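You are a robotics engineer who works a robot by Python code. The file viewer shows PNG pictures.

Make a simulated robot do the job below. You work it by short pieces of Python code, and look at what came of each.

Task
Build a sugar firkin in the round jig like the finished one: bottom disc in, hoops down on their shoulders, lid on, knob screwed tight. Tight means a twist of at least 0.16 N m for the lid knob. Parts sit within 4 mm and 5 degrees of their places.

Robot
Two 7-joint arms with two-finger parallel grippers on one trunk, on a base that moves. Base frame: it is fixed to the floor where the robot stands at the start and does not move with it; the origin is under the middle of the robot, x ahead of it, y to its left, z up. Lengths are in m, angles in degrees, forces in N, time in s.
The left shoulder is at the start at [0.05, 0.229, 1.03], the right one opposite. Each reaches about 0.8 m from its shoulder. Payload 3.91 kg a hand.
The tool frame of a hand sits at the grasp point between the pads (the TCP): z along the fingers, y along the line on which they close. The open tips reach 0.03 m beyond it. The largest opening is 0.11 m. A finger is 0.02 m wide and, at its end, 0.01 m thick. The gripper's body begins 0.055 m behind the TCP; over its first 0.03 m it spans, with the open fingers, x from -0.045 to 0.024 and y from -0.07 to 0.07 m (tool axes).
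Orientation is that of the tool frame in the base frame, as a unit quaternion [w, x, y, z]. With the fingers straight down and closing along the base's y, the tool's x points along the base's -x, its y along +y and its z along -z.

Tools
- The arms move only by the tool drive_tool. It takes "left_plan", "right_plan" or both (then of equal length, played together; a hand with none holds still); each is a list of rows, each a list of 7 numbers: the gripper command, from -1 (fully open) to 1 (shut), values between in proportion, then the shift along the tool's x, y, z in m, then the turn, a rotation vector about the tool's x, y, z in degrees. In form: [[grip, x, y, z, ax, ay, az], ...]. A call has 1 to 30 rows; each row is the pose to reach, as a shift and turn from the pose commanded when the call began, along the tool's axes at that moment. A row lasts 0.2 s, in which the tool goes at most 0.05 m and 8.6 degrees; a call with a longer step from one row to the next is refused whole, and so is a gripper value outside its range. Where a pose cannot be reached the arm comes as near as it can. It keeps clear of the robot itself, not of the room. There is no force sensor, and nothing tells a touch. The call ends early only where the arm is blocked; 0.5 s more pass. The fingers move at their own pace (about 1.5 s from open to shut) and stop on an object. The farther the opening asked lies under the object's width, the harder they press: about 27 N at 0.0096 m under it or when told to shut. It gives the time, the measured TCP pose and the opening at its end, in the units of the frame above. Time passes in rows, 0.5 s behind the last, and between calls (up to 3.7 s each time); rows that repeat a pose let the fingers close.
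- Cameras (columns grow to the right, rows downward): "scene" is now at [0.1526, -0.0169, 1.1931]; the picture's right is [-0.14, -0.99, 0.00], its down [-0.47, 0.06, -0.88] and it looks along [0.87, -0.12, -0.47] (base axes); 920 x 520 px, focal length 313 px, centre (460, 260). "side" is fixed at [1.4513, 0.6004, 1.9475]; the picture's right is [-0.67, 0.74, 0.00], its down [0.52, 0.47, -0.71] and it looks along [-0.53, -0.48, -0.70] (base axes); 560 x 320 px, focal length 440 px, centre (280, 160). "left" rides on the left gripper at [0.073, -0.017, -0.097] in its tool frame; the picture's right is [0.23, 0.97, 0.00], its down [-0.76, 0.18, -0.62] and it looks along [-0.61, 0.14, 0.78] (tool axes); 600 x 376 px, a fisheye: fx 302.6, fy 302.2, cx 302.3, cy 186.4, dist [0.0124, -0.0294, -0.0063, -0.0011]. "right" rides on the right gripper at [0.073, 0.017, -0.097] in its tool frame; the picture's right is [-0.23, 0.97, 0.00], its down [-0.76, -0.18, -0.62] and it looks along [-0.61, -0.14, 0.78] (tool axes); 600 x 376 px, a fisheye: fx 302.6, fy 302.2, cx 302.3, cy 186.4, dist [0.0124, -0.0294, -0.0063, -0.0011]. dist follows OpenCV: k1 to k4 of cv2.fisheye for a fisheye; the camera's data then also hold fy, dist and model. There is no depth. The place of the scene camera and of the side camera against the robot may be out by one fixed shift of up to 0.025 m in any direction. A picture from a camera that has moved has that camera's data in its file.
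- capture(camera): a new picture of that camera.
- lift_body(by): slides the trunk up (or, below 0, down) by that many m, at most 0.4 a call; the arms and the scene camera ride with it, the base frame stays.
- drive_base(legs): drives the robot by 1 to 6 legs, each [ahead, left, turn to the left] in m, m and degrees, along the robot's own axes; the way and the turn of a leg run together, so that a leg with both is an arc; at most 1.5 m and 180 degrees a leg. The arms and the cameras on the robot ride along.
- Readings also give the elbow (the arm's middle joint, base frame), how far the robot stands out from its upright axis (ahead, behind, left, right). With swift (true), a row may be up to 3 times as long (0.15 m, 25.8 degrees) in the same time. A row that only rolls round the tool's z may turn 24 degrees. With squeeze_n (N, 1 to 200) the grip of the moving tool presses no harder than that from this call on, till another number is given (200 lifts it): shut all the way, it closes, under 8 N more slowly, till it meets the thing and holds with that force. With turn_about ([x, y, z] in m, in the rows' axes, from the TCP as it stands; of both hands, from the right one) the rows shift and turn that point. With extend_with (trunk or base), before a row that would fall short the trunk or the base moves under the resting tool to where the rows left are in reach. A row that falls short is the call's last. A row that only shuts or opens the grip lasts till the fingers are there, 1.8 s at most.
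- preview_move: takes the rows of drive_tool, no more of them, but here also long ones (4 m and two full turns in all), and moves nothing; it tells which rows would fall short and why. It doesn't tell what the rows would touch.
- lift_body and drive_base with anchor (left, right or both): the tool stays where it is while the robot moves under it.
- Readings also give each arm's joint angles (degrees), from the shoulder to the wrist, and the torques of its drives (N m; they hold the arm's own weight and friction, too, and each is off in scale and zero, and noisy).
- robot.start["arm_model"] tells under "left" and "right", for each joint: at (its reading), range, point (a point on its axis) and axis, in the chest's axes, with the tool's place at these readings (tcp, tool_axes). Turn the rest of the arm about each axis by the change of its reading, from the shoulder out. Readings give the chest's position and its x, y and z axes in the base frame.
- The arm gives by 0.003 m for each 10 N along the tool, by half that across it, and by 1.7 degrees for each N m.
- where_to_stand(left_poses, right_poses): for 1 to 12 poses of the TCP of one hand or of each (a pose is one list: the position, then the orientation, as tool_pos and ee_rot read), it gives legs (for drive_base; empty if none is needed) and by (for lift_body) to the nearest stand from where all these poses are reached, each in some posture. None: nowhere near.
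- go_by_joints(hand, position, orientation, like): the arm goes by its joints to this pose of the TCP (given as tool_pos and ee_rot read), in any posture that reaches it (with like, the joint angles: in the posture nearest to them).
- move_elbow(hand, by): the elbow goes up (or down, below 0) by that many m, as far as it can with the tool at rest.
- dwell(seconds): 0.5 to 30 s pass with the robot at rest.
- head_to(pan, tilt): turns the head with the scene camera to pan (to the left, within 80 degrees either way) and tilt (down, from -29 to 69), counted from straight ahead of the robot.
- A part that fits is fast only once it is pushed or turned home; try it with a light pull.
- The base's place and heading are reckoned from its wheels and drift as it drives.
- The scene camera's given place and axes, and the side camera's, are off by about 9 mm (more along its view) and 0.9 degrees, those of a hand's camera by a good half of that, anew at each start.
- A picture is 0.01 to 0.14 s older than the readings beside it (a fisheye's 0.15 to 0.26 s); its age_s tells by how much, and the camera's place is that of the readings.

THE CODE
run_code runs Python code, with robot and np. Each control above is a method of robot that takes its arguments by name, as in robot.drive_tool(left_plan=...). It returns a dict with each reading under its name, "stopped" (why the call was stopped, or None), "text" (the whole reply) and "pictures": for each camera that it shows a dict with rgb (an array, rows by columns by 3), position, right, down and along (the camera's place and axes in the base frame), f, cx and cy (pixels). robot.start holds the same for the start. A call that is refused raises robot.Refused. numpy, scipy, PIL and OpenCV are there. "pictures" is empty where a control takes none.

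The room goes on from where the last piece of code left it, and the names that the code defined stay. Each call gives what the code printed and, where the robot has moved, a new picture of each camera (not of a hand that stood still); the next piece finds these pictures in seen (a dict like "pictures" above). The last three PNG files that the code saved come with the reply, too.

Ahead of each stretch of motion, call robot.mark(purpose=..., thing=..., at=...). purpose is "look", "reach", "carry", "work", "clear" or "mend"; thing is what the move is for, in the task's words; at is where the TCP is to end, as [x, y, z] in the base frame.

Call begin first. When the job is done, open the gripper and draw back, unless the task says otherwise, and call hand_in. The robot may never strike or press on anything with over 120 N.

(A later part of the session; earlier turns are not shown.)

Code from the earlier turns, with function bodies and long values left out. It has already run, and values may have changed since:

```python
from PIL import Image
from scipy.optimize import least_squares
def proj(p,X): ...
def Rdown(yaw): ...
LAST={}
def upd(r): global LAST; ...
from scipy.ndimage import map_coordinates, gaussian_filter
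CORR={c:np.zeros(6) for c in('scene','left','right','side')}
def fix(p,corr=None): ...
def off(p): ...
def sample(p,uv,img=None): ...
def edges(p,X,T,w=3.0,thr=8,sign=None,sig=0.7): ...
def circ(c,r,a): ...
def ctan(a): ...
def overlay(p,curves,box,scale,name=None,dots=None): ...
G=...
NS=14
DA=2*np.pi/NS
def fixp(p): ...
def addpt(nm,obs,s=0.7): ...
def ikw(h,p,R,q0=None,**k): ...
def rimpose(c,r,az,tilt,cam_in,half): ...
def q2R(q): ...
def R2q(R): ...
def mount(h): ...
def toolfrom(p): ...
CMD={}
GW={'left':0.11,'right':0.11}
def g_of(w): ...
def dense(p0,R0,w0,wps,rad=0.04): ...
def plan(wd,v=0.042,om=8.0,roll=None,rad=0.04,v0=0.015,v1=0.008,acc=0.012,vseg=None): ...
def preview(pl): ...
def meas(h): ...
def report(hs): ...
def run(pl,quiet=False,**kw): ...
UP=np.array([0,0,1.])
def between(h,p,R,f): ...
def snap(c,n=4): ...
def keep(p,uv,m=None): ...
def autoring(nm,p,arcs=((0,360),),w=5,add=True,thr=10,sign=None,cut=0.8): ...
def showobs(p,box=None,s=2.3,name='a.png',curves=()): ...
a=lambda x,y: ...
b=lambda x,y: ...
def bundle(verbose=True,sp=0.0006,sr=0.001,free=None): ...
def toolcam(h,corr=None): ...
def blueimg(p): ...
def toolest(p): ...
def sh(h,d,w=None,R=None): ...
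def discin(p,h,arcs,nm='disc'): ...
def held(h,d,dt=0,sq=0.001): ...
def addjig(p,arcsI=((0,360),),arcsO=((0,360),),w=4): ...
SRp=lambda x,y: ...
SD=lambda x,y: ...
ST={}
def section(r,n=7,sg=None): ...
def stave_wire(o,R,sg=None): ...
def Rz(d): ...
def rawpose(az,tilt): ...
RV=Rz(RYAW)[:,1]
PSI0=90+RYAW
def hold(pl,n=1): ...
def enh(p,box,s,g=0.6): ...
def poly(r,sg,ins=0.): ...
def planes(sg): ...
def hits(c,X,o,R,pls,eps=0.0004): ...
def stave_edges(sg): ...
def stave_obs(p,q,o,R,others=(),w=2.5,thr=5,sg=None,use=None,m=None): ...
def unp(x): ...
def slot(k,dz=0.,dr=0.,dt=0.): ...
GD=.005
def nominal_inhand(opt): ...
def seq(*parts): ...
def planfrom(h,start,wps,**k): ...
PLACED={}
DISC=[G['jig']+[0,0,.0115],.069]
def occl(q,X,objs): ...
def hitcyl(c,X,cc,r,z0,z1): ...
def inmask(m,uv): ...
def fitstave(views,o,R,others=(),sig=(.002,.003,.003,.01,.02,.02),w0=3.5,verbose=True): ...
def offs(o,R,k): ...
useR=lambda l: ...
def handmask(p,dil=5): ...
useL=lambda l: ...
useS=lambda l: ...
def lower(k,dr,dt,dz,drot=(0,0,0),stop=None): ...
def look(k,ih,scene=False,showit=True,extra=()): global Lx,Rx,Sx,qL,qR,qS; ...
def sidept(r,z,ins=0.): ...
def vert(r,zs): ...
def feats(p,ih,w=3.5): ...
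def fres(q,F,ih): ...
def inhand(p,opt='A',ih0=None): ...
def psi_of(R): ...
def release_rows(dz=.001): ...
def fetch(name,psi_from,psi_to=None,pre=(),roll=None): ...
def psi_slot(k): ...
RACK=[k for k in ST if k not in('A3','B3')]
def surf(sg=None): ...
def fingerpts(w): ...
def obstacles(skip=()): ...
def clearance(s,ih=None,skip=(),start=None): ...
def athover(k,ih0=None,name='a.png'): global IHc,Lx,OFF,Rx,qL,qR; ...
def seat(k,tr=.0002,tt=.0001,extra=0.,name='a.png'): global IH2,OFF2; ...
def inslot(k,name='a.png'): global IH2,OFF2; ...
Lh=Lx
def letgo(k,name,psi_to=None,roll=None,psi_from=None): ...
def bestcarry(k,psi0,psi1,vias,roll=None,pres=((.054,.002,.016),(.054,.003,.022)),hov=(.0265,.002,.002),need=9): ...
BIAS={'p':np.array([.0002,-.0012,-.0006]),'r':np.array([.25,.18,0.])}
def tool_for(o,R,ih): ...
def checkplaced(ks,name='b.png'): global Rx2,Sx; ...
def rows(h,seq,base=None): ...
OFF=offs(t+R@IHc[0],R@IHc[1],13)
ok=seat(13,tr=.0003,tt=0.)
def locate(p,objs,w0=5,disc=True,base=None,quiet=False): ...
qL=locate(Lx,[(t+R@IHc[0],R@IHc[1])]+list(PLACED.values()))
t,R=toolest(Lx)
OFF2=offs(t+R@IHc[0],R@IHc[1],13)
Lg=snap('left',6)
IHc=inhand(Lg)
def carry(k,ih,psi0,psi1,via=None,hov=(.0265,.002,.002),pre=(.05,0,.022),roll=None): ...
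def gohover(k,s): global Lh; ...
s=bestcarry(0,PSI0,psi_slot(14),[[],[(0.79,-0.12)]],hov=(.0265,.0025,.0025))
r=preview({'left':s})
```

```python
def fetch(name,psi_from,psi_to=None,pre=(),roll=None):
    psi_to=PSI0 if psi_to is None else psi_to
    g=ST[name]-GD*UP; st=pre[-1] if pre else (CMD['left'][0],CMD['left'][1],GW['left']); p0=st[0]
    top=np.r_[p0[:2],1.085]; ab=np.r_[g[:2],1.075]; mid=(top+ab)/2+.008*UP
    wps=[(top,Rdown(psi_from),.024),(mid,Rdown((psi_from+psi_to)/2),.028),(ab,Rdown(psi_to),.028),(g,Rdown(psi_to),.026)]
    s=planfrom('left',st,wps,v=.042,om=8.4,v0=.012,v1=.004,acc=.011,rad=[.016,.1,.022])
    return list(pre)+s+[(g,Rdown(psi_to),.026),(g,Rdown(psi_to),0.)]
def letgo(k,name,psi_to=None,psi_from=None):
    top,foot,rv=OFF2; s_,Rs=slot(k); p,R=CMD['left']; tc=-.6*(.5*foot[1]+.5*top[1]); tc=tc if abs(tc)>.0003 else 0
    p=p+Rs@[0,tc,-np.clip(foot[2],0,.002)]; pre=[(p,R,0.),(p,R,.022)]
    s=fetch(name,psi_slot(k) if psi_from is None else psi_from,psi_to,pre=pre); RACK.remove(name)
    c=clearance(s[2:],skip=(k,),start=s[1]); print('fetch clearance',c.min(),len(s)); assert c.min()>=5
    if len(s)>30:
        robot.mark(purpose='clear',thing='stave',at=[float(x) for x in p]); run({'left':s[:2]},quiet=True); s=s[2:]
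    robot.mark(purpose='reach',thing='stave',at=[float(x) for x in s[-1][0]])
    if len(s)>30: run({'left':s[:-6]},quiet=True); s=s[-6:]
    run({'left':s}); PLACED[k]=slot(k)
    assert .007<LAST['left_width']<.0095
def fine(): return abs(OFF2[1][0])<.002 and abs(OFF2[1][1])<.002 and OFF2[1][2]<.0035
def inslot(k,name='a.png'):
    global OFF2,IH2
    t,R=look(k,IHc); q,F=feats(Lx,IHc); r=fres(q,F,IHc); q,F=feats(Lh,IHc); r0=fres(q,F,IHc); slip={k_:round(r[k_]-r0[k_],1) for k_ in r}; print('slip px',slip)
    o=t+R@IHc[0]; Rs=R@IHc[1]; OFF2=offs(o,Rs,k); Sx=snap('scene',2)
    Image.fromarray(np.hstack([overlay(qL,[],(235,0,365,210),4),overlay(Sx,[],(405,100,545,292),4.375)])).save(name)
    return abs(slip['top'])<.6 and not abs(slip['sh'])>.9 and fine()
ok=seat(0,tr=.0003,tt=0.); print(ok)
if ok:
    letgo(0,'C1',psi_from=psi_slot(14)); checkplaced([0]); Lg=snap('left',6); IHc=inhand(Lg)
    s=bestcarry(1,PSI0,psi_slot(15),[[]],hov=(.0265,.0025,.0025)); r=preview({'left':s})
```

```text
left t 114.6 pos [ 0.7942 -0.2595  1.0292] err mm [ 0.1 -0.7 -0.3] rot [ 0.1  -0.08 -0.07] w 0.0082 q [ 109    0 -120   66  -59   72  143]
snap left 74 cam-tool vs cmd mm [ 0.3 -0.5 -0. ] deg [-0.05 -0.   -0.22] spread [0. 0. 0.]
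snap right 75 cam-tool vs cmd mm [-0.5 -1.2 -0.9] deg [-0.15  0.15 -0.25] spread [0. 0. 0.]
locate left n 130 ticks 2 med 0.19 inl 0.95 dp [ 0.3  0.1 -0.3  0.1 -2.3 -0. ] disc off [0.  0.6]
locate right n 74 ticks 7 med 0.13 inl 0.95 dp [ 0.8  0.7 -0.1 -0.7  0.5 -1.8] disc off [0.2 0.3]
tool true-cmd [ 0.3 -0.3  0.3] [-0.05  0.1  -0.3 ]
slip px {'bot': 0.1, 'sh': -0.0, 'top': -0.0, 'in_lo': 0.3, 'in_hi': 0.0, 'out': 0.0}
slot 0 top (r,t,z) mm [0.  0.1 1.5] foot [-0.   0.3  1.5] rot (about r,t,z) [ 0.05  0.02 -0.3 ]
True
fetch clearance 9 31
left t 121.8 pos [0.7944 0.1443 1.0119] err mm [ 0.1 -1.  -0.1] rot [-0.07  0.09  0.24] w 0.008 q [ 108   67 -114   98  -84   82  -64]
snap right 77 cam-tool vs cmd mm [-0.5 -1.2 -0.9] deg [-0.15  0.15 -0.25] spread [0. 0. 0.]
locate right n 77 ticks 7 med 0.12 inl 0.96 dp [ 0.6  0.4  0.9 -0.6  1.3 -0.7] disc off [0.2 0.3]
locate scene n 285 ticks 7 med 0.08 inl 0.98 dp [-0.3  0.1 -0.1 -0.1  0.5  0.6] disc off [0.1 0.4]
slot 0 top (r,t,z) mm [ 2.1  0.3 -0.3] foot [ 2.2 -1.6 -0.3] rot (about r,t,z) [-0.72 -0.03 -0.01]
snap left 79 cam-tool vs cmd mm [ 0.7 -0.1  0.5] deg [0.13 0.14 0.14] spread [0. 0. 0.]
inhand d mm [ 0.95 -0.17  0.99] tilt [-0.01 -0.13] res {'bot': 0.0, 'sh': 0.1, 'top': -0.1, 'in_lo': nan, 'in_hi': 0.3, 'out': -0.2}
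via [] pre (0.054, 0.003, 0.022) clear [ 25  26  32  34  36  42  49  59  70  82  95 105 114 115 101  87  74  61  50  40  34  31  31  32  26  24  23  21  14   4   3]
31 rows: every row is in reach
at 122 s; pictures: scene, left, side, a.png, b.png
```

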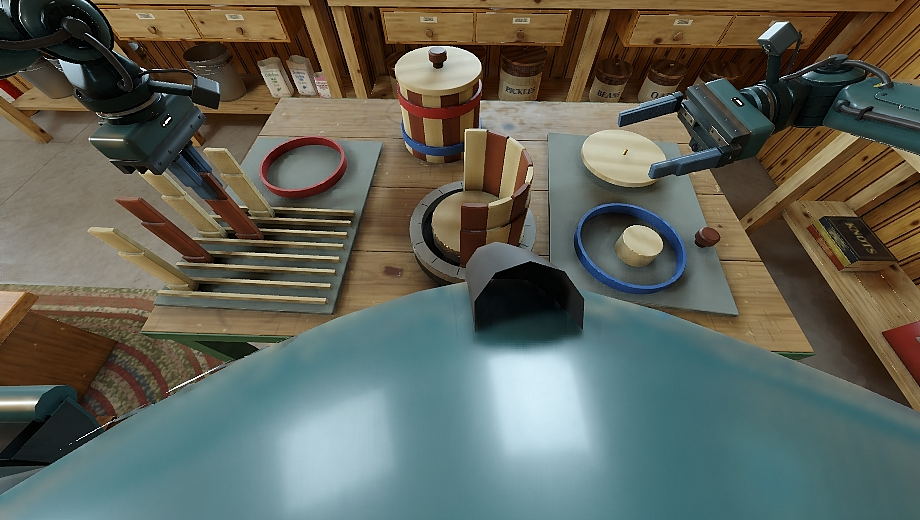

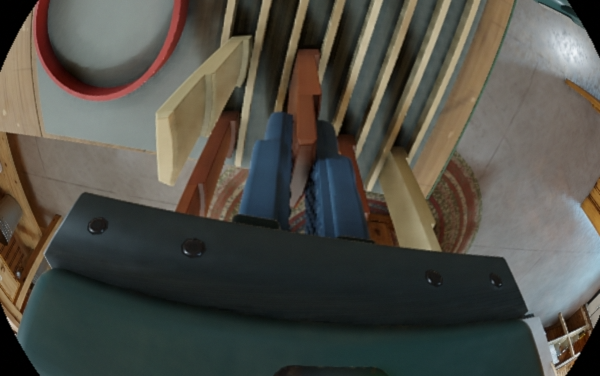

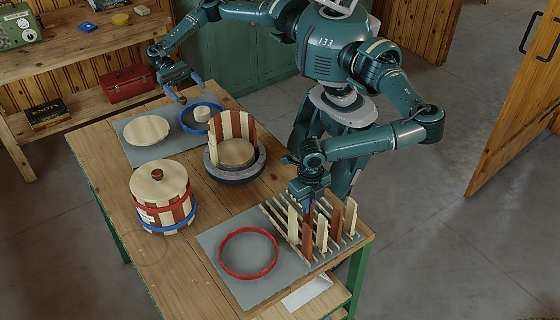

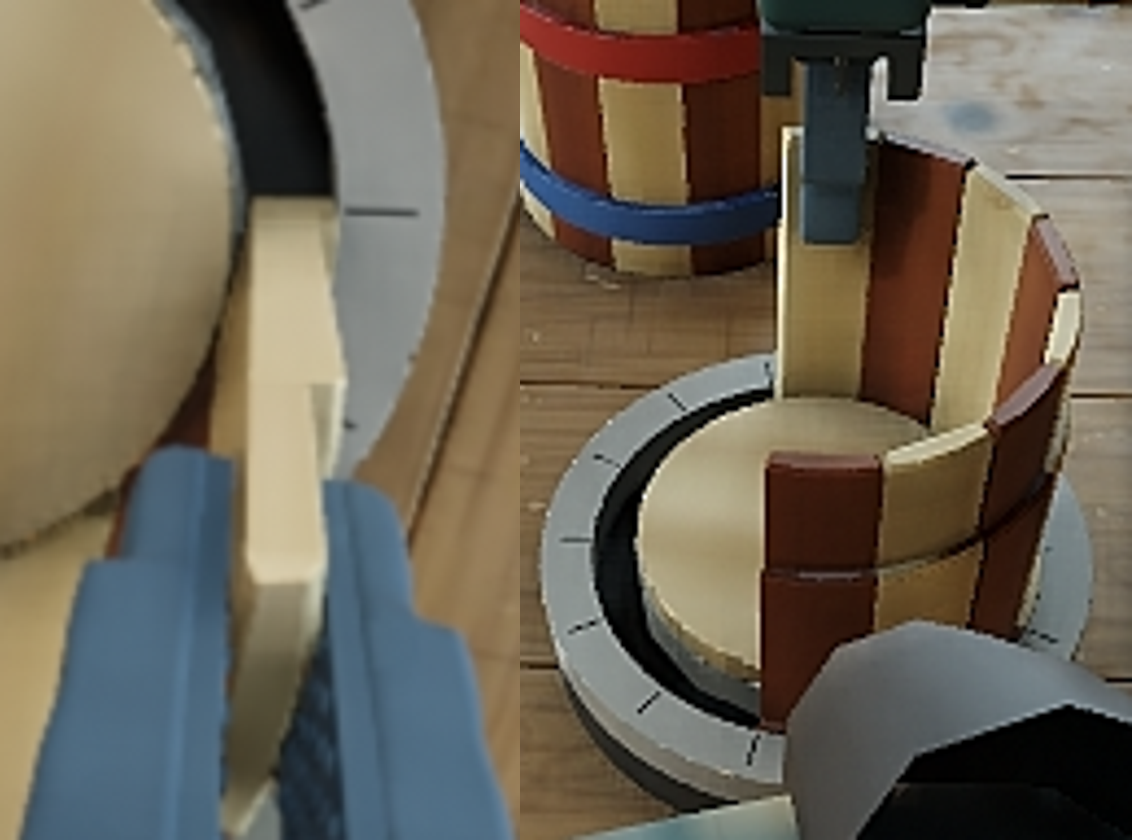

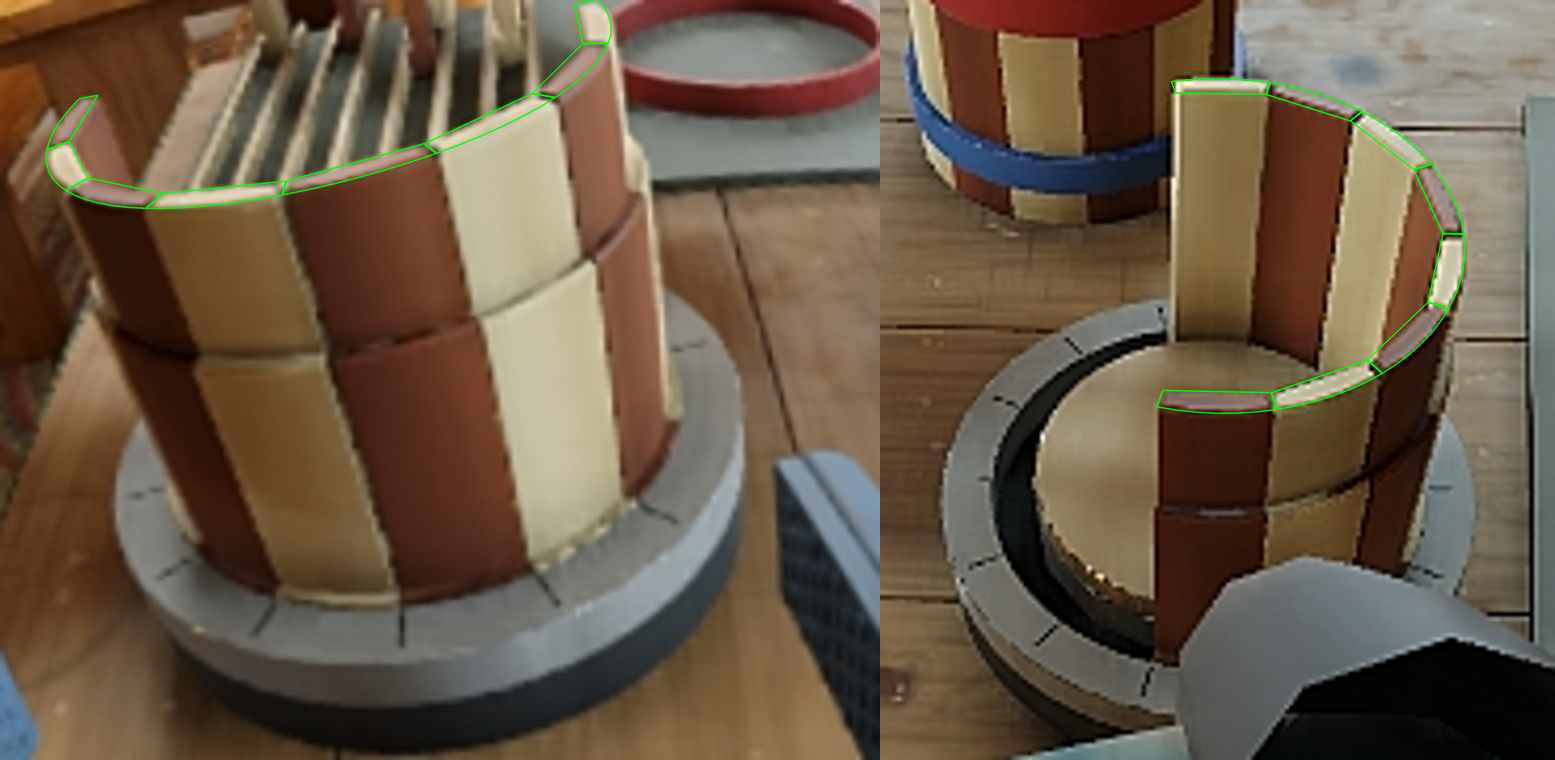

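```python
gohover(1,s)
```

```text
left t 129.0 pos [ 0.7965 -0.2227  1.0561] err mm [ 0.5 -0.1  0. ] rot [0.21 0.12 0.05] w 0.008 q [ 113    6 -120   72  -59   74  168]
snap left 80 cam-tool vs cmd mm [ 0.8 -1.  -2. ] deg [ 0.14  0.08 -0.05] spread [0. 0. 0.]
snap right 81 cam-tool vs cmd mm [-0.5 -1.2 -0.9] deg [-0.15  0.15 -0.25] spread [0. 0. 0.]
locate left n 97 ticks 1 med 0.28 inl 0.90 dp [ 0.2  0.2 -1.5  0.2 -0.8 -0. ] disc off [0.1 0.6]
locate right n 71 ticks 7 med 0.17 inl 0.96 dp [ 0.9  0.7 -0.1 -0.8  0.4 -1.7] disc off [0.2 0.3]
tool true-cmd [ 0.5 -0.3 -0.7] [ 0.14  0.12 -0.08]
inhand d mm [ 0.97 -0.01  1.41] tilt [ 0.03 -0.14] res {'bot': -0.0, 'sh': 0.3, 'top': -0.2, 'in_lo': 0.2, 'in_hi': -0.3, 'out': 0.2}
slot 1 top (r,t,z) mm [ 2.6  3.  26.1] foot [ 2.4  3.1 26.1] rot (about r,t,z) [ 0.04  0.1  -0.08]
  by the right camera: slot 1 top (r,t,z) mm [ 2.2  3.3 26.1] foot [ 1.8  3.4 26.1] rot (about r,t,z) [ 0.06  0.13 -0.11]
at 129 s; pictures: scene, left, side, a.png
```

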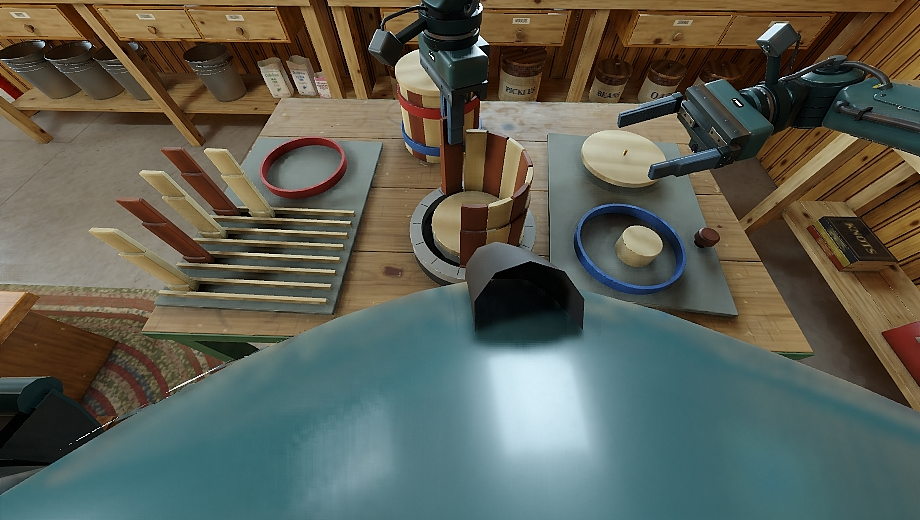

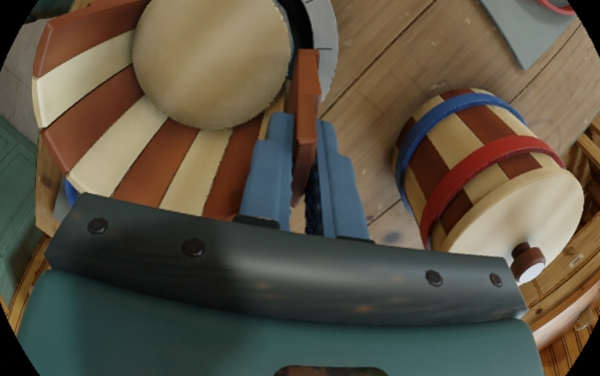

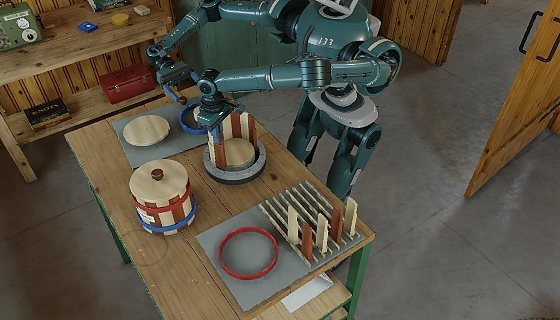

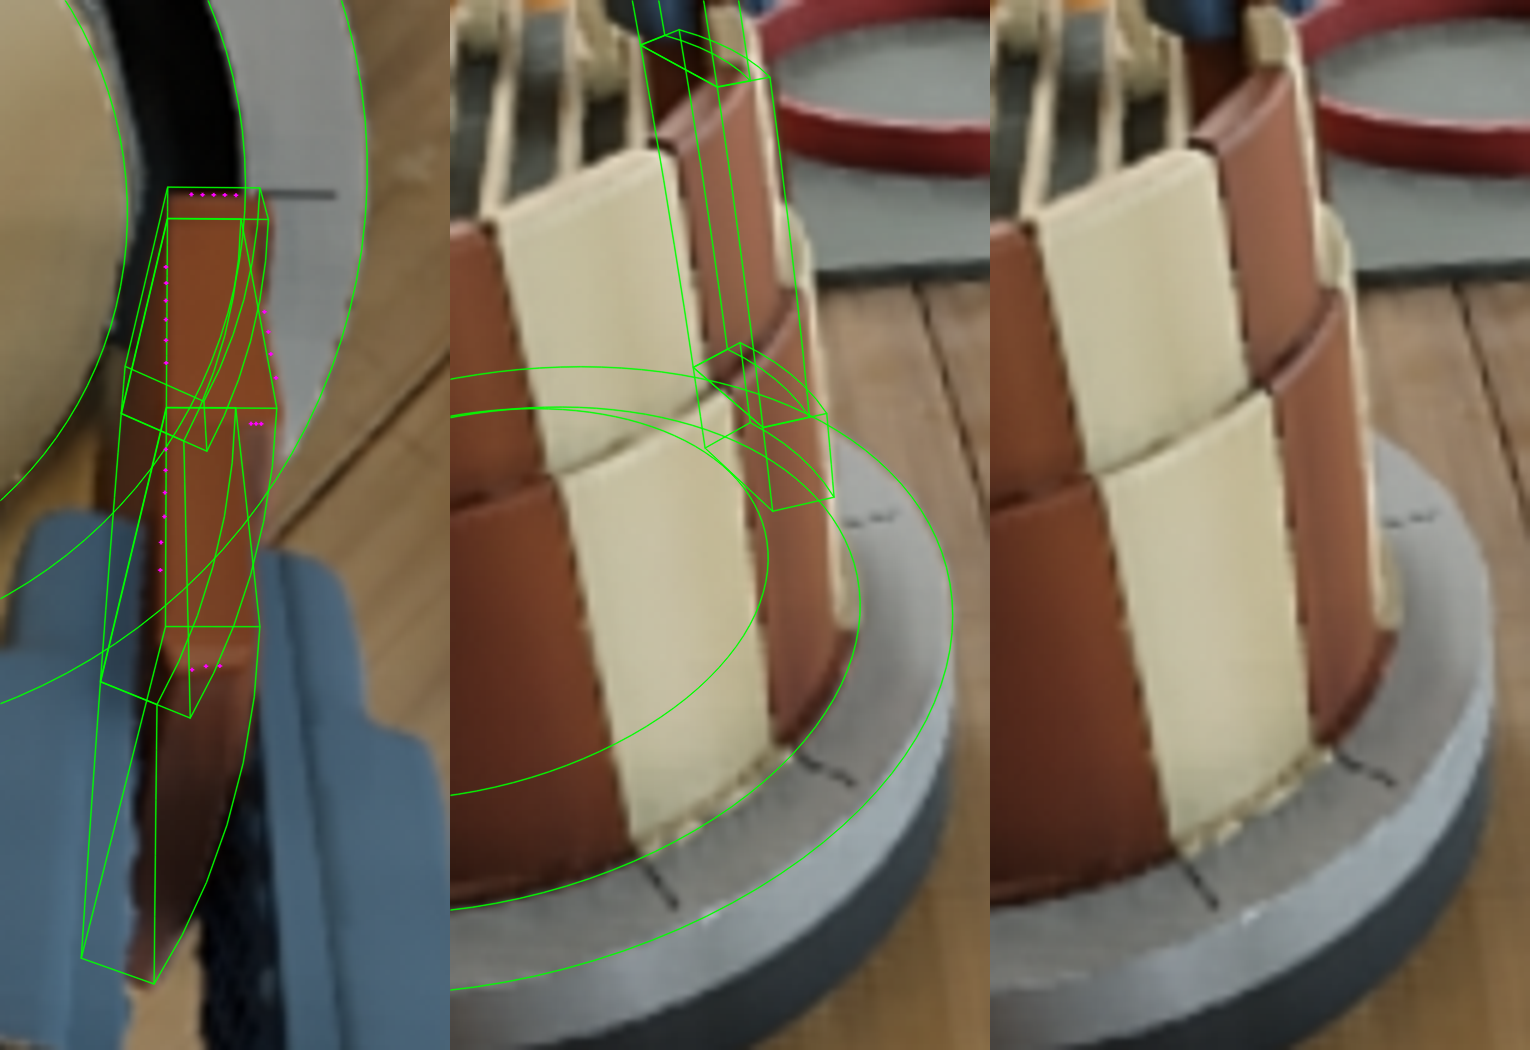

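```python
ok=seat(1,tr=.0002,tt=0.); print(ok)
if ok:
    letgo(1,'D1',psi_from=psi_slot(15)); checkplaced([0,1]); Lg=snap('left',6); IHc=inhand(Lg)
    s=bestcarry(2,PSI0,psi_slot(2),[[]],hov=(.0265,.0025,.0025),pres=((.04,.012,.014),(.04,.008,.02))); r=preview({'left':s})
```

```text
left t 130.8 pos [ 0.7944 -0.2264  1.0287] err mm [-0.1 -0.3 -1.2] rot [0.19 0.28 0.05] w 0.008 q [ 110    5 -121   72  -60   71  169]
snap left 82 cam-tool vs cmd mm [ 1.5  0.7 -0.3] deg [ 0.1   0.17 -0.12] spread [0. 0. 0.]
snap right 83 cam-tool vs cmd mm [-0.4 -1.2 -1. ] deg [-0.15  0.15 -0.25] spread [0. 0. 0.]
locate left n 97 ticks 1 med 0.31 inl 0.89 dp [-1.1  0.5  0.7 -0.8 -0.6  0.2] disc off [1.8 1.7]
locate right n 75 ticks 7 med 0.17 inl 0.95 dp [ 0.7  0.7 -0.2 -0.7  0.5 -1.5] disc off [0.2 0.3]
tool true-cmd [ 0.9 -0.7 -0.5] [ 0.05  0.17 -0.15]
slip px {'bot': 0.1, 'sh': -0.0, 'top': -0.0, 'in_lo': 0.0, 'in_hi': -0.0, 'out': -0.0}
slot 1 top (r,t,z) mm [ 0.6 -0.5  0.2] foot [ 0.2 -0.6  0.2] rot (about r,t,z) [-0.03  0.17 -0.15]
True
fetch clearance 9 34
left t 138.9 pos [0.8441 0.129  1.0132] err mm [-0.3 -2.6  1.2] rot [-0.07  0.09 -0.1 ] w 0.008 q [ 102   58 -109   85  -83   82  -69]
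snap right 85 cam-tool vs cmd mm [-0.6 -1.2 -0.9] deg [-0.15  0.15 -0.25] spread [0. 0. 0.]
locate right n 77 ticks 7 med 0.15 inl 0.94 dp [ 0.7  0.5  0.8 -0.3  1.1 -1.1] disc off [0.2 0.3]
locate scene n 247 ticks 6 med 0.12 inl 0.96 dp [-0.4 -0.1 -0.2 -0.5  0.6  0.8] disc off [-0.1  0.5]
slot 0 top (r,t,z) mm [ 1.9 -1.  -0.1] foot [ 3.5 -0.  -0.1] rot (about r,t,z) [ 0.37 -0.62  0.18]
slot 1 top (r,t,z) mm [ 0.1 -0.9  1.1] foot [-0.1 -0.1  1.1] rot (about r,t,z) [0.3  0.06 0.06]
snap left 87 cam-tool vs cmd mm [ 1.1 -0.4 -0.3] deg [-0.01  0.13 -0.2 ] spread [0. 0. 0.]
inhand d mm [-1.09 -0.05  0.87] tilt [-0.   -0.28] res {'bot': 0.0, 'sh': -0.0, 'top': -0.1, 'in_lo': -0.6, 'in_hi': -0.0, 'out': 1.6}
via [] pre (0.04, 0.012, 0.014) clear [ 28  30  38  50  68  87 108 131 141 125 107  90  72  55  39  25  21  21  17   7   4]
21 rows: every row is in reach
at 139 s; pictures: scene, left, side, a.png, b.png
```

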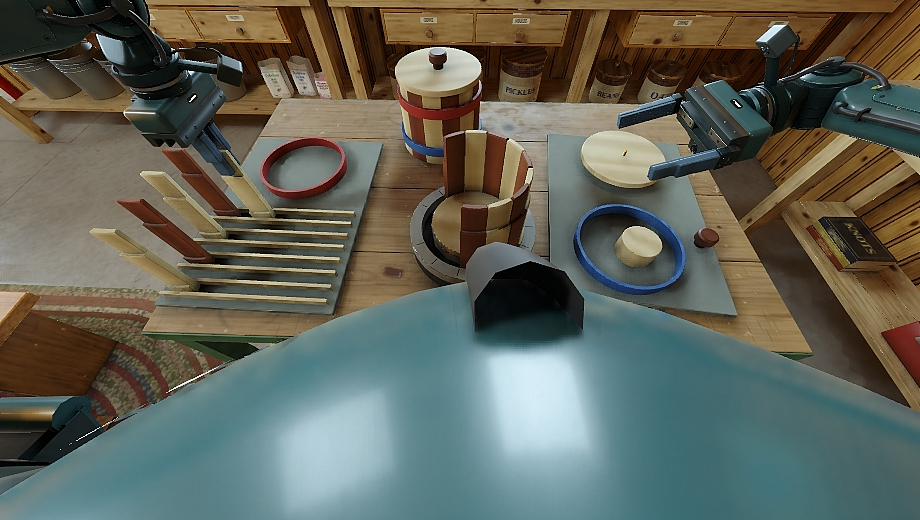

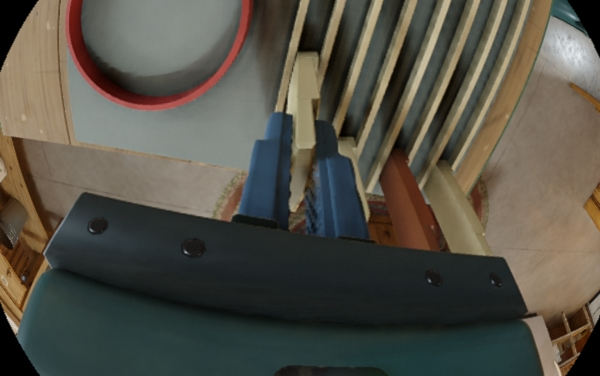

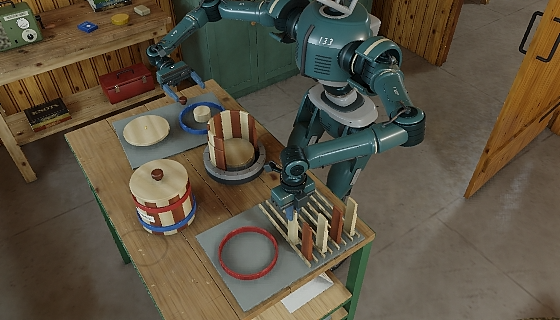

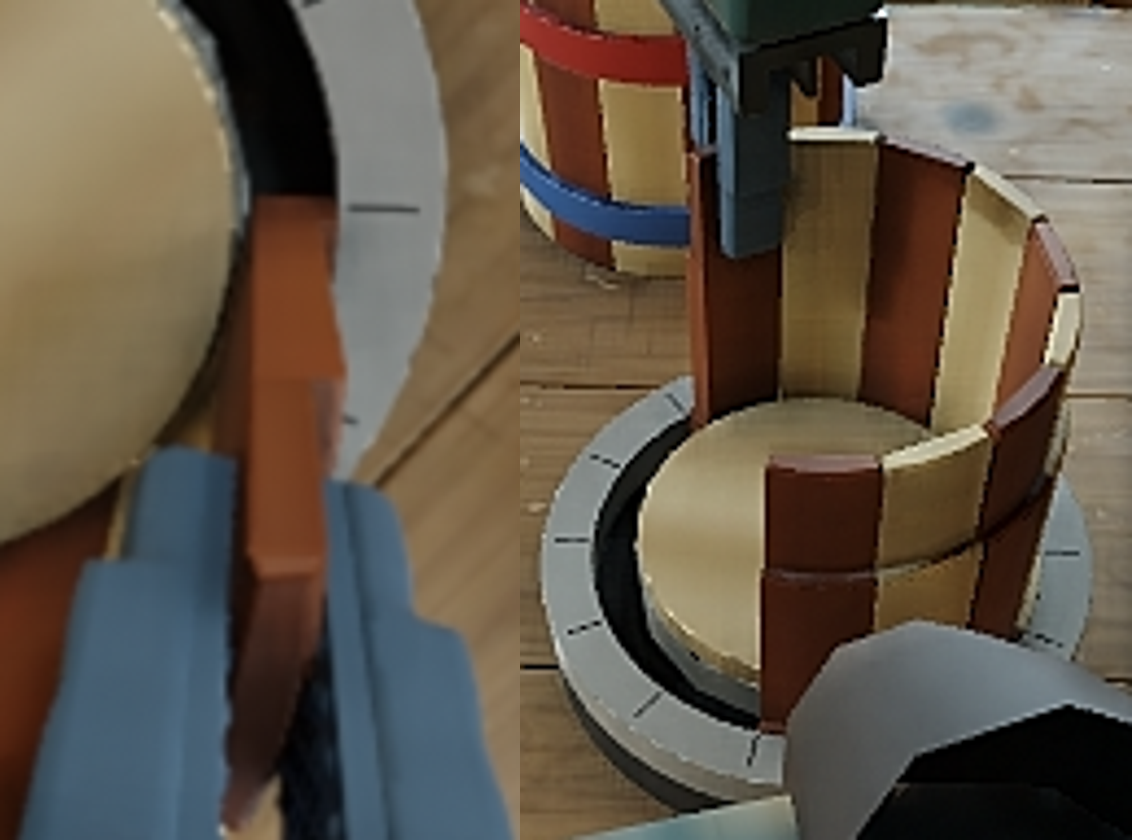

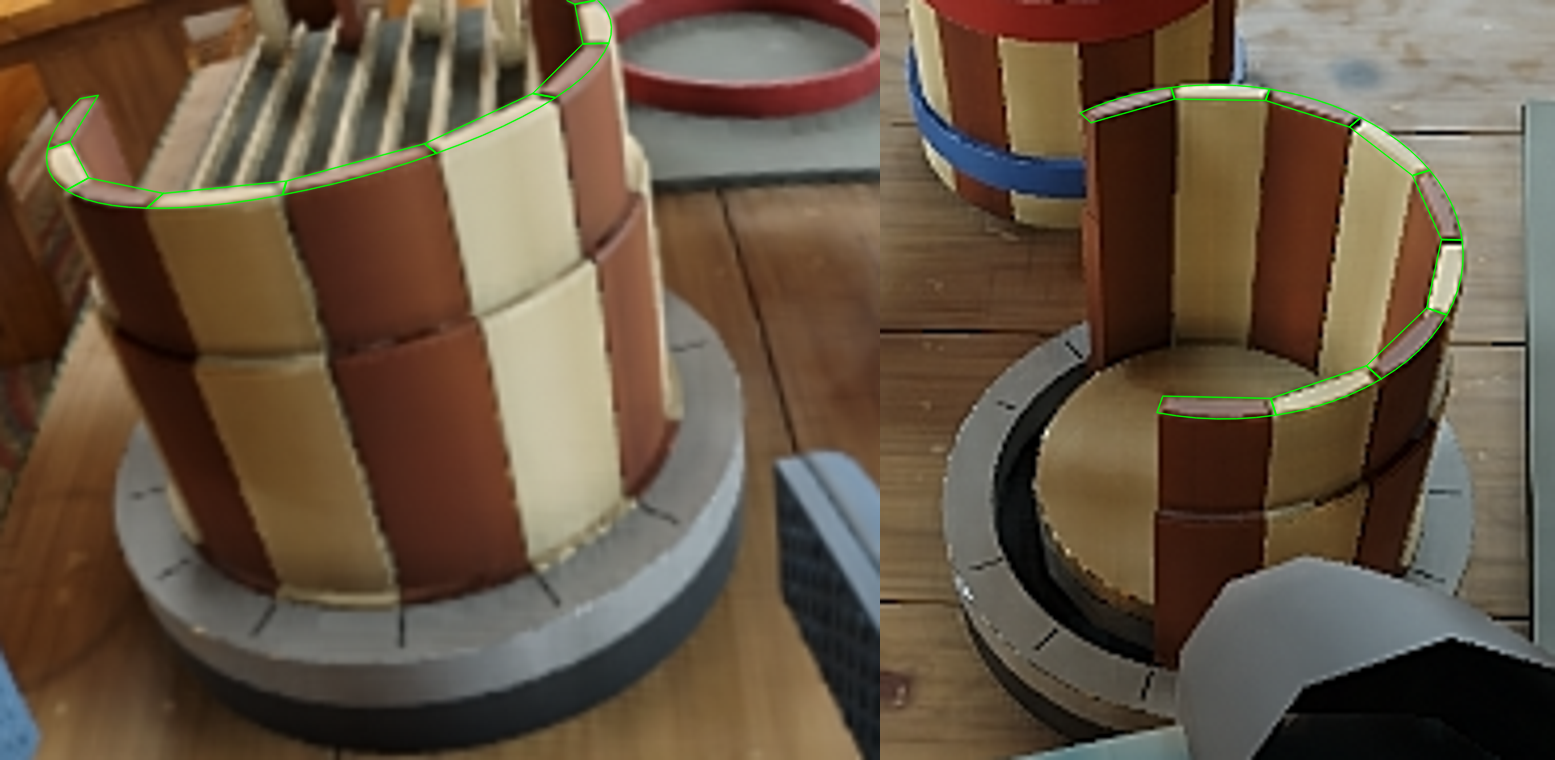

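```python
Lred3=Lg
p_,R_t=tool_for(*slot(2,0),IHc)
r=preview({'left':s+[(p_,R_t,0.),(p_,Rz(-2)@R_t,0.)]})
if 'every row' in r['text']: gohover(2,s)
```

```text
23 rows: every row is in reach
left t 143.6 pos [ 0.7785 -0.1913  1.0552] err mm [-0.6 -1.1 -0.8] rot [-0.02  0.08  0.07] w 0.008 q [ 101   17  -98   83  -79   87 -157]
snap left 88 cam-tool vs cmd mm [ 1.4 -2.3 -0.7] deg [-0.01  0.08  0.15] spread [0. 0. 0.]
snap right 89 cam-tool vs cmd mm [-0.3 -1.3 -0.9] deg [-0.15  0.15 -0.25] spread [0. 0. 0.]
locate left n 92 ticks 1 med 0.24 inl 0.98 dp [ 0.1 -1.7  0.2  0.7 -0.9  0.6] disc off [0.1 0.8]
locate right n 73 ticks 7 med 0.15 inl 0.95 dp [ 0.6  0.6  0.  -0.8  0.9 -1.7] disc off [0.2 0.3]
tool true-cmd [ 0.4 -1.5 -1.9] [0.   0.12 0.09]
inhand d mm [-0.7  -0.14  0.35] tilt [ 0.03 -0.14] res {'bot': 0.0, 'sh': nan, 'top': -0.0, 'in_lo': 0.4, 'in_hi': -0.1, 'out': 0.0}
slot 2 top (r,t,z) mm [ 1.6  2.4 25.8] foot [ 1.3  2.7 25.8] rot (about r,t,z) [0.11 0.15 0.09]
  by the right camera: slot 2 top (r,t,z) mm [ 1.7  2.3 25.8] foot [ 1.4  2.6 25.8] rot (about r,t,z) [0.1  0.14 0.09]
at 144 s; pictures: scene, left, side, a.png
```

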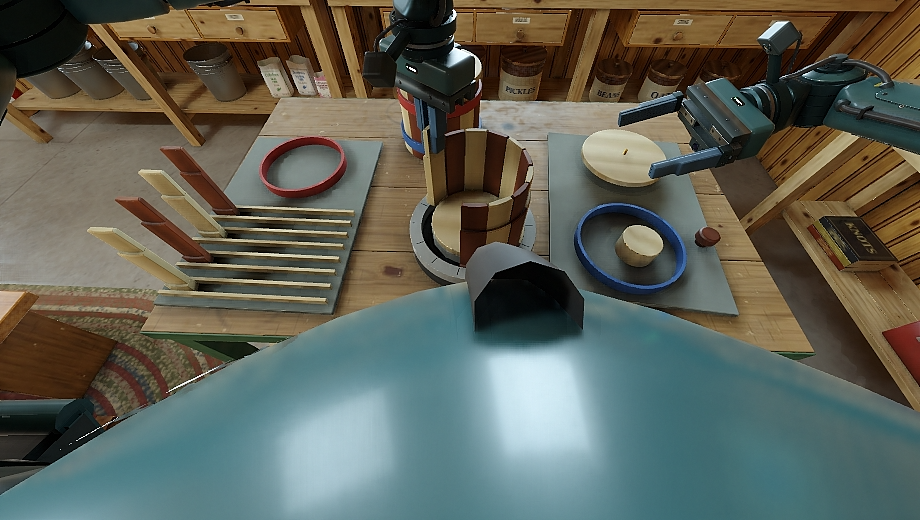

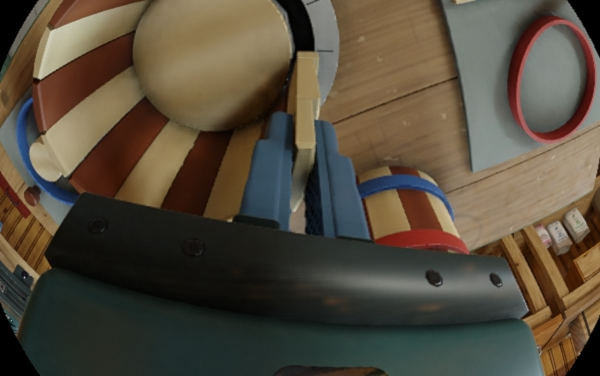

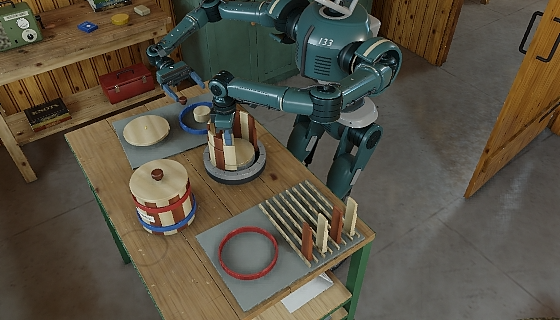

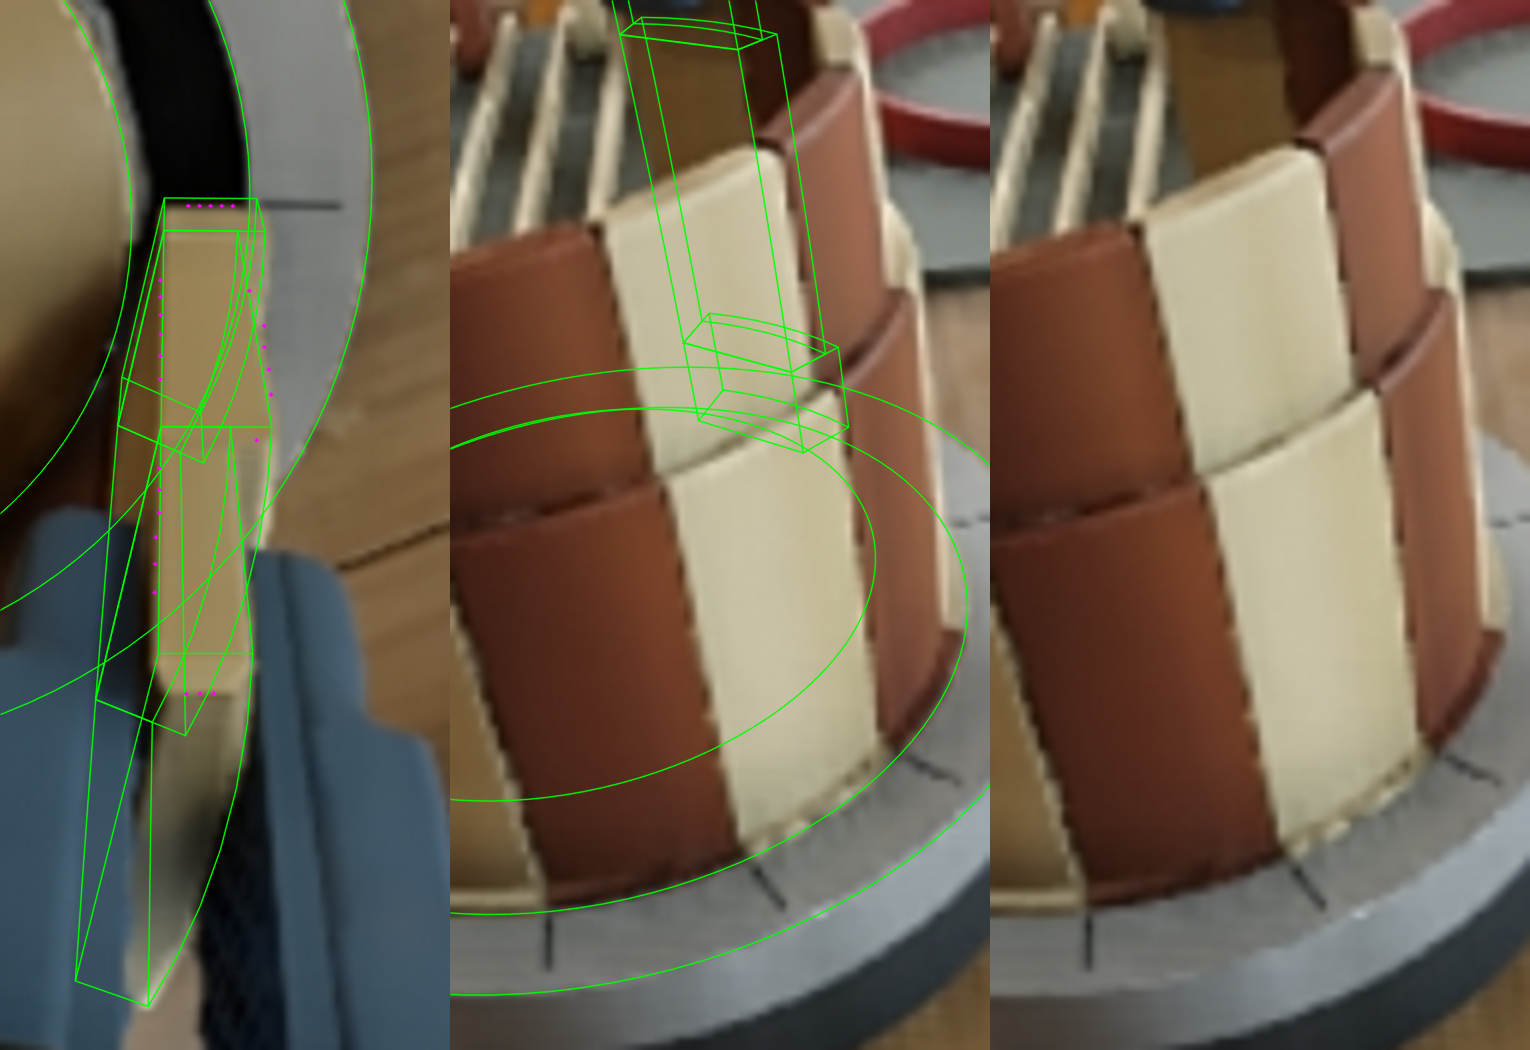

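```python
ok=seat(2,tr=.0003,tt=-.0001); print(ok)
if ok:
    letgo(2,'B0'); checkplaced([1,2]); Lg=snap('left',6); IHc=inhand(Lg)
    s=bestcarry(3,PSI0,psi_slot(3),[[]],hov=(.0265,.0025,.0025),pres=((.04,.012,.012),(.04,.016,.008))); r=preview({'left':s})
```

```text
left t 145.5 pos [ 0.7798 -0.1926  1.0289] err mm [-0.1  0.4 -1.2] rot [-0.07  0.23  0.07] w 0.008 q [  98   17  -99   83  -81   84 -157]
snap left 90 cam-tool vs cmd mm [ 0.2 -0.1  0.8] deg [-0.23  0.19  0.14] spread [0. 0. 0.]
snap right 91 cam-tool vs cmd mm [-0.4 -1.4 -0.9] deg [-0.15  0.15 -0.25] spread [0. 0. 0.]
locate left n 92 ticks 1 med 0.20 inl 0.95 dp [-0.  -1.1  1.4  0.4 -2.2  0.8] disc off [0.1 0.4]
locate right n 74 ticks 7 med 0.12 inl 0.93 dp [ 0.7  0.7  0.  -0.6  0.7 -1.7] disc off [0.2 0.3]
tool true-cmd [ 0.  -0.3 -1.1] [-0.27  0.25  0.02]
slip px {'bot': 0.6, 'sh': -0.1, 'top': 0.0, 'in_lo': 0.1, 'in_hi': 0.0, 'out': -0.0}
slot 2 top (r,t,z) mm [1.1 0.9 0.8] foot [-0.   0.9  0.8] rot (about r,t,z) [-0.02  0.43  0.02]
True
fetch clearance 9 25
left t 151.4 pos [0.7587 0.2212 1.0127] err mm [-1.8 -0.7  0.7] rot [-0.09 -0.07 -0.01] w 0.008 q [ 106   80 -110  102  -88   86  -74]
snap right 93 cam-tool vs cmd mm [-0.3 -1.2 -0.8] deg [-0.15  0.15 -0.25] spread [0. 0. 0.]
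locate right n 78 ticks 7 med 0.12 inl 0.96 dp [ 0.5  0.5  0.2 -1.   1.3 -1.7] disc off [0.2 0.3]
locate scene n 200 ticks 6 med 0.12 inl 0.97 dp [-0.6  0.  -0.1 -0.2  1.1 -0.3] disc off [-0.2  0.4]
slot 1 top (r,t,z) mm [ 1.3 -1.3  0.2] foot [ 1.3 -0.4  0.2] rot (about r,t,z) [ 0.35 -0.03 -0.  ]
slot 2 top (r,t,z) mm [-0.5  0.2  2. ] foot [-0.6  1.   2. ] rot (about r,t,z) [0.29 0.02 0.1 ]
snap left 95 cam-tool vs cmd mm [-1.6  1.3 -0.2] deg [ 0.03  0.   -0.02] spread [0. 0. 0.]
inhand d mm [-0.23 -0.05  0.7 ] tilt [ 0.03 -0.3 ] res {'bot': 0.0, 'sh': nan, 'top': -0.1, 'in_lo': 0.8, 'in_hi': -1.0, 'out': 0.2}
via [] pre (0.04, 0.012, 0.012) clear [ 25  26  33  36  50  74  98 123 138 108  79  51  27  21  17   8   4]
17 rows: every row is in reach
at 151 s; pictures: scene, left, side, a.png, b.png
```

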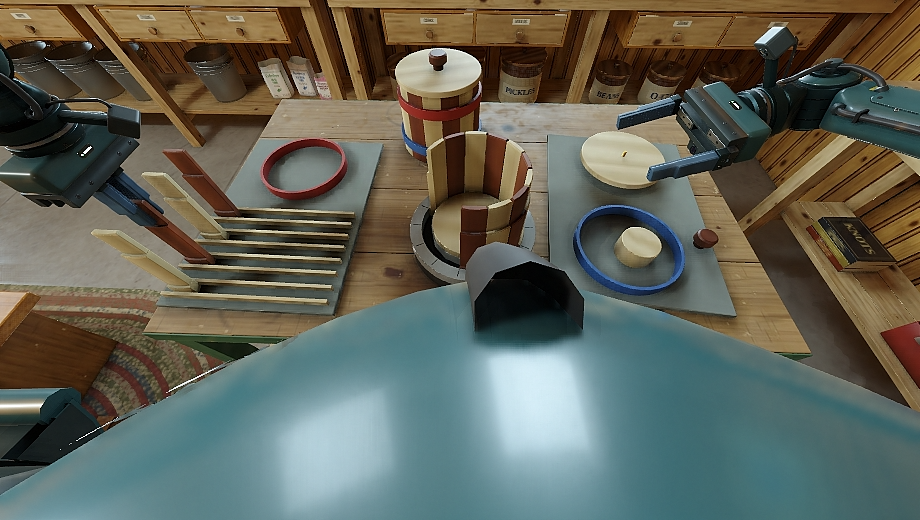

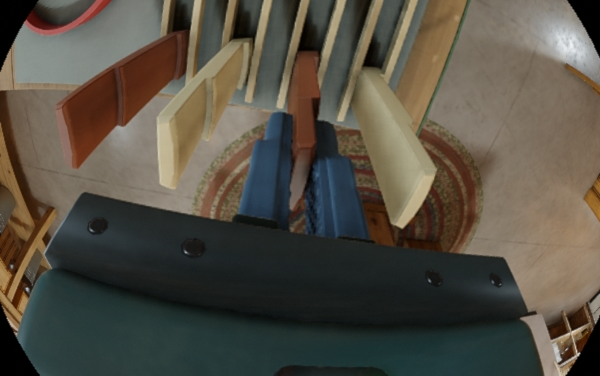

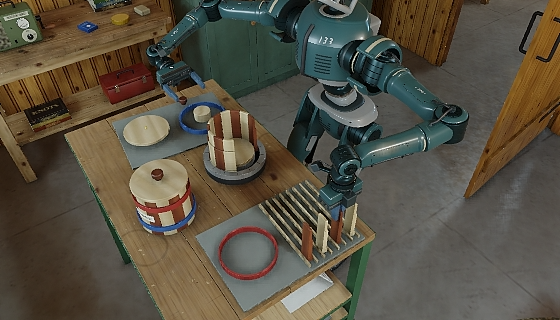

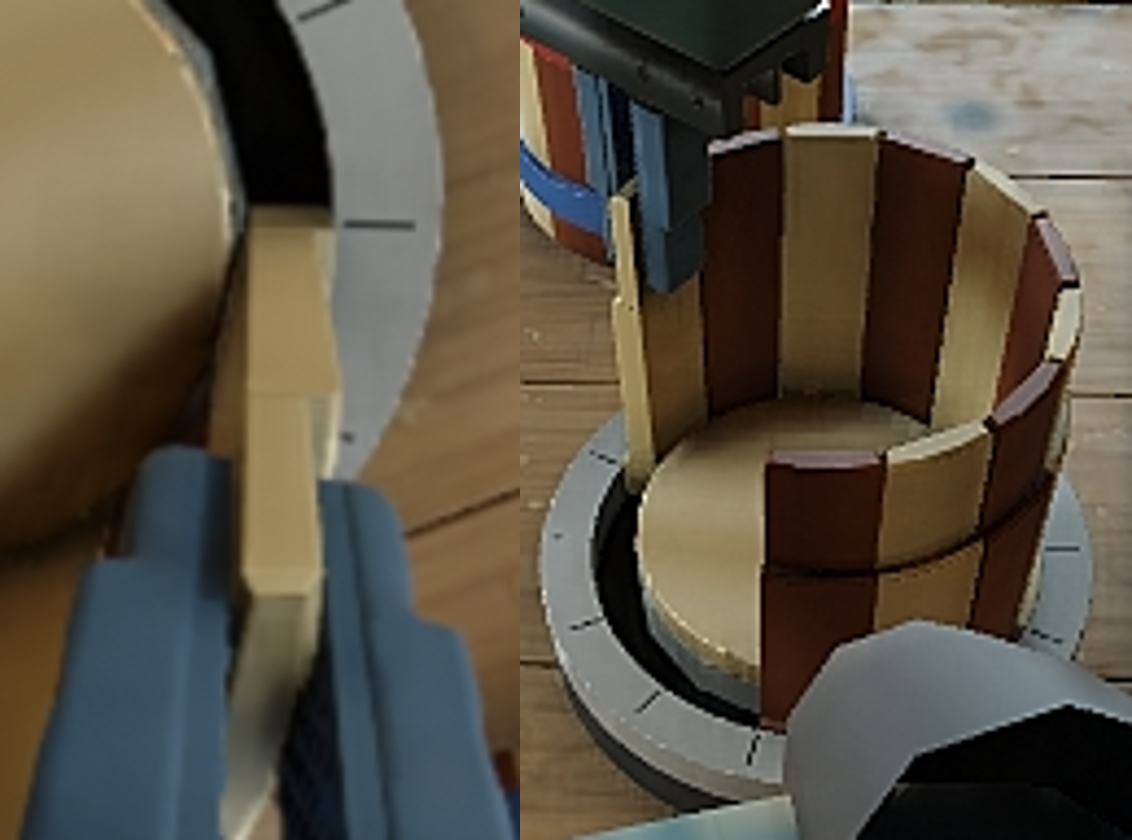

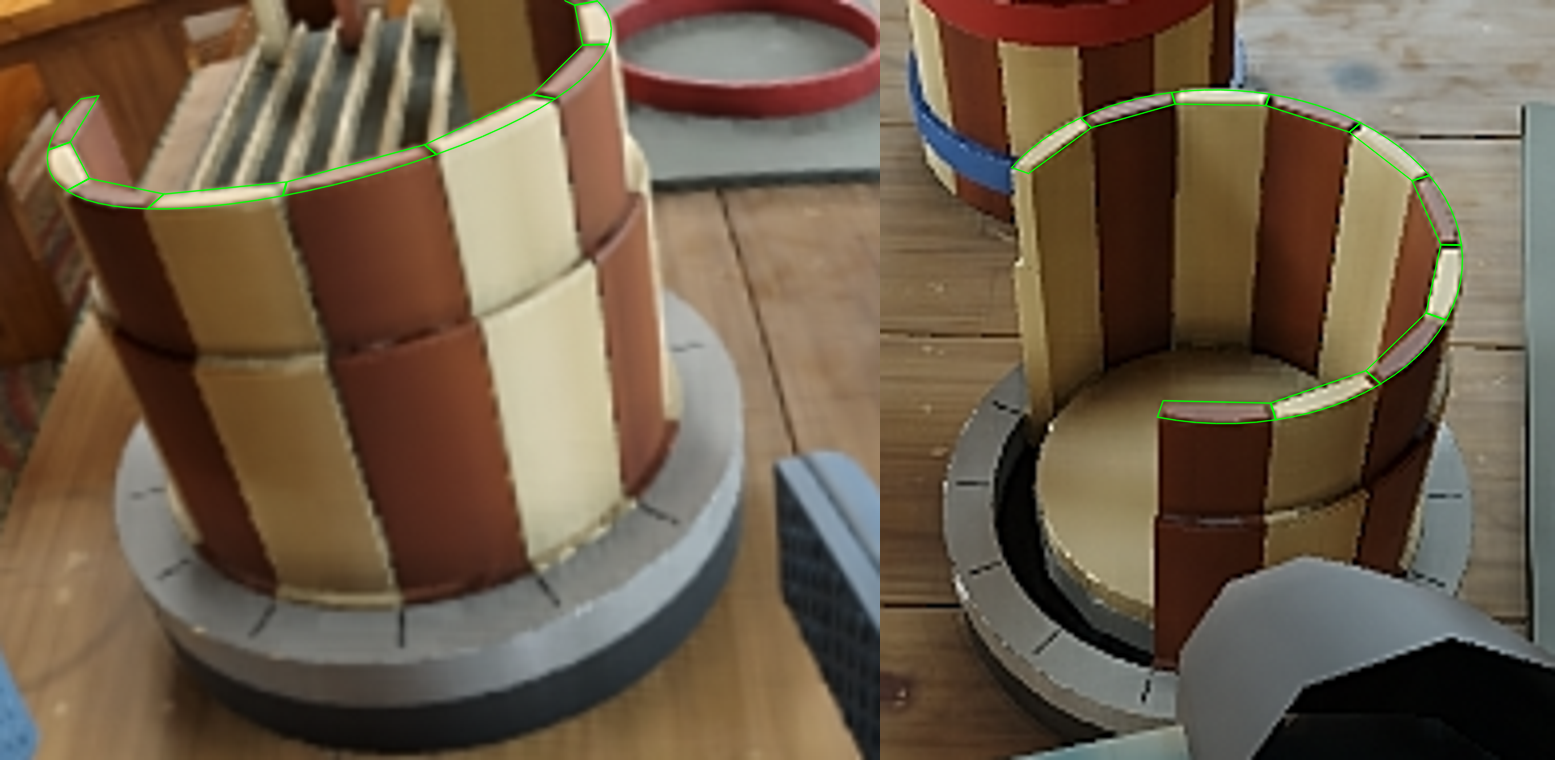

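```python
BIAS['r']=np.array([0,.08,0]); BIAS['p']=np.array([.0003,-.001,-.001])
s=bestcarry(3,PSI0,psi_slot(3),[[]],hov=(.0265,.0025,.0025),pres=((.04,.012,.012),))
gohover(3,s)
```

```text
via [] pre (0.04, 0.012, 0.012) clear [ 25  26  33  36  50  73  98 123 138 109  79  51  27  21  17   9   4]
left t 155.3 pos [ 0.7519 -0.1715  1.0553] err mm [-0.4 -1.5 -0.8] rot [ 0.11 -0.   -0.11] w 0.008 q [ 103   22 -100   92  -78   85 -128]
snap left 96 cam-tool vs cmd mm [ 0.4 -1.2 -0.9] deg [ 0.19 -0.09 -0.19] spread [0. 0. 0.]
snap right 97 cam-tool vs cmd mm [-0.3 -1.3 -0.8] deg [-0.15  0.15 -0.25] spread [0. 0. 0.]
locate left n 78 ticks 1 med 0.22 inl 0.96 dp [ 0.3 -1.9  2.   0.4 -0.3  1.4] disc off [0.5 2.7]
locate right n 74 ticks 7 med 0.16 inl 0.93 dp [ 0.6  0.7  0.1 -0.7  0.9 -2. ] disc off [0.2 0.3]
tool true-cmd [ 0.2 -0.9 -3.6] [ 0.23 -0.07 -0.27]
inhand d mm [-0.36 -0.   -0.23] tilt [ 0.03 -0.11] res {'bot': 0.1, 'sh': -0.8, 'top': 0.2, 'in_lo': -0.1, 'in_hi': -0.2, 'out': 0.5}
slot 3 top (r,t,z) mm [ 2.6  2.5 24.8] foot [ 3.4  2.9 24.8] rot (about r,t,z) [ 0.15 -0.28 -0.27]
  by the right camera: slot 3 top (r,t,z) mm [ 2.7  2.4 24.8] foot [ 3.4  2.7 24.8] rot (about r,t,z) [ 0.14 -0.29 -0.27]
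at 155 s; pictures: scene, left, side, a.png
```

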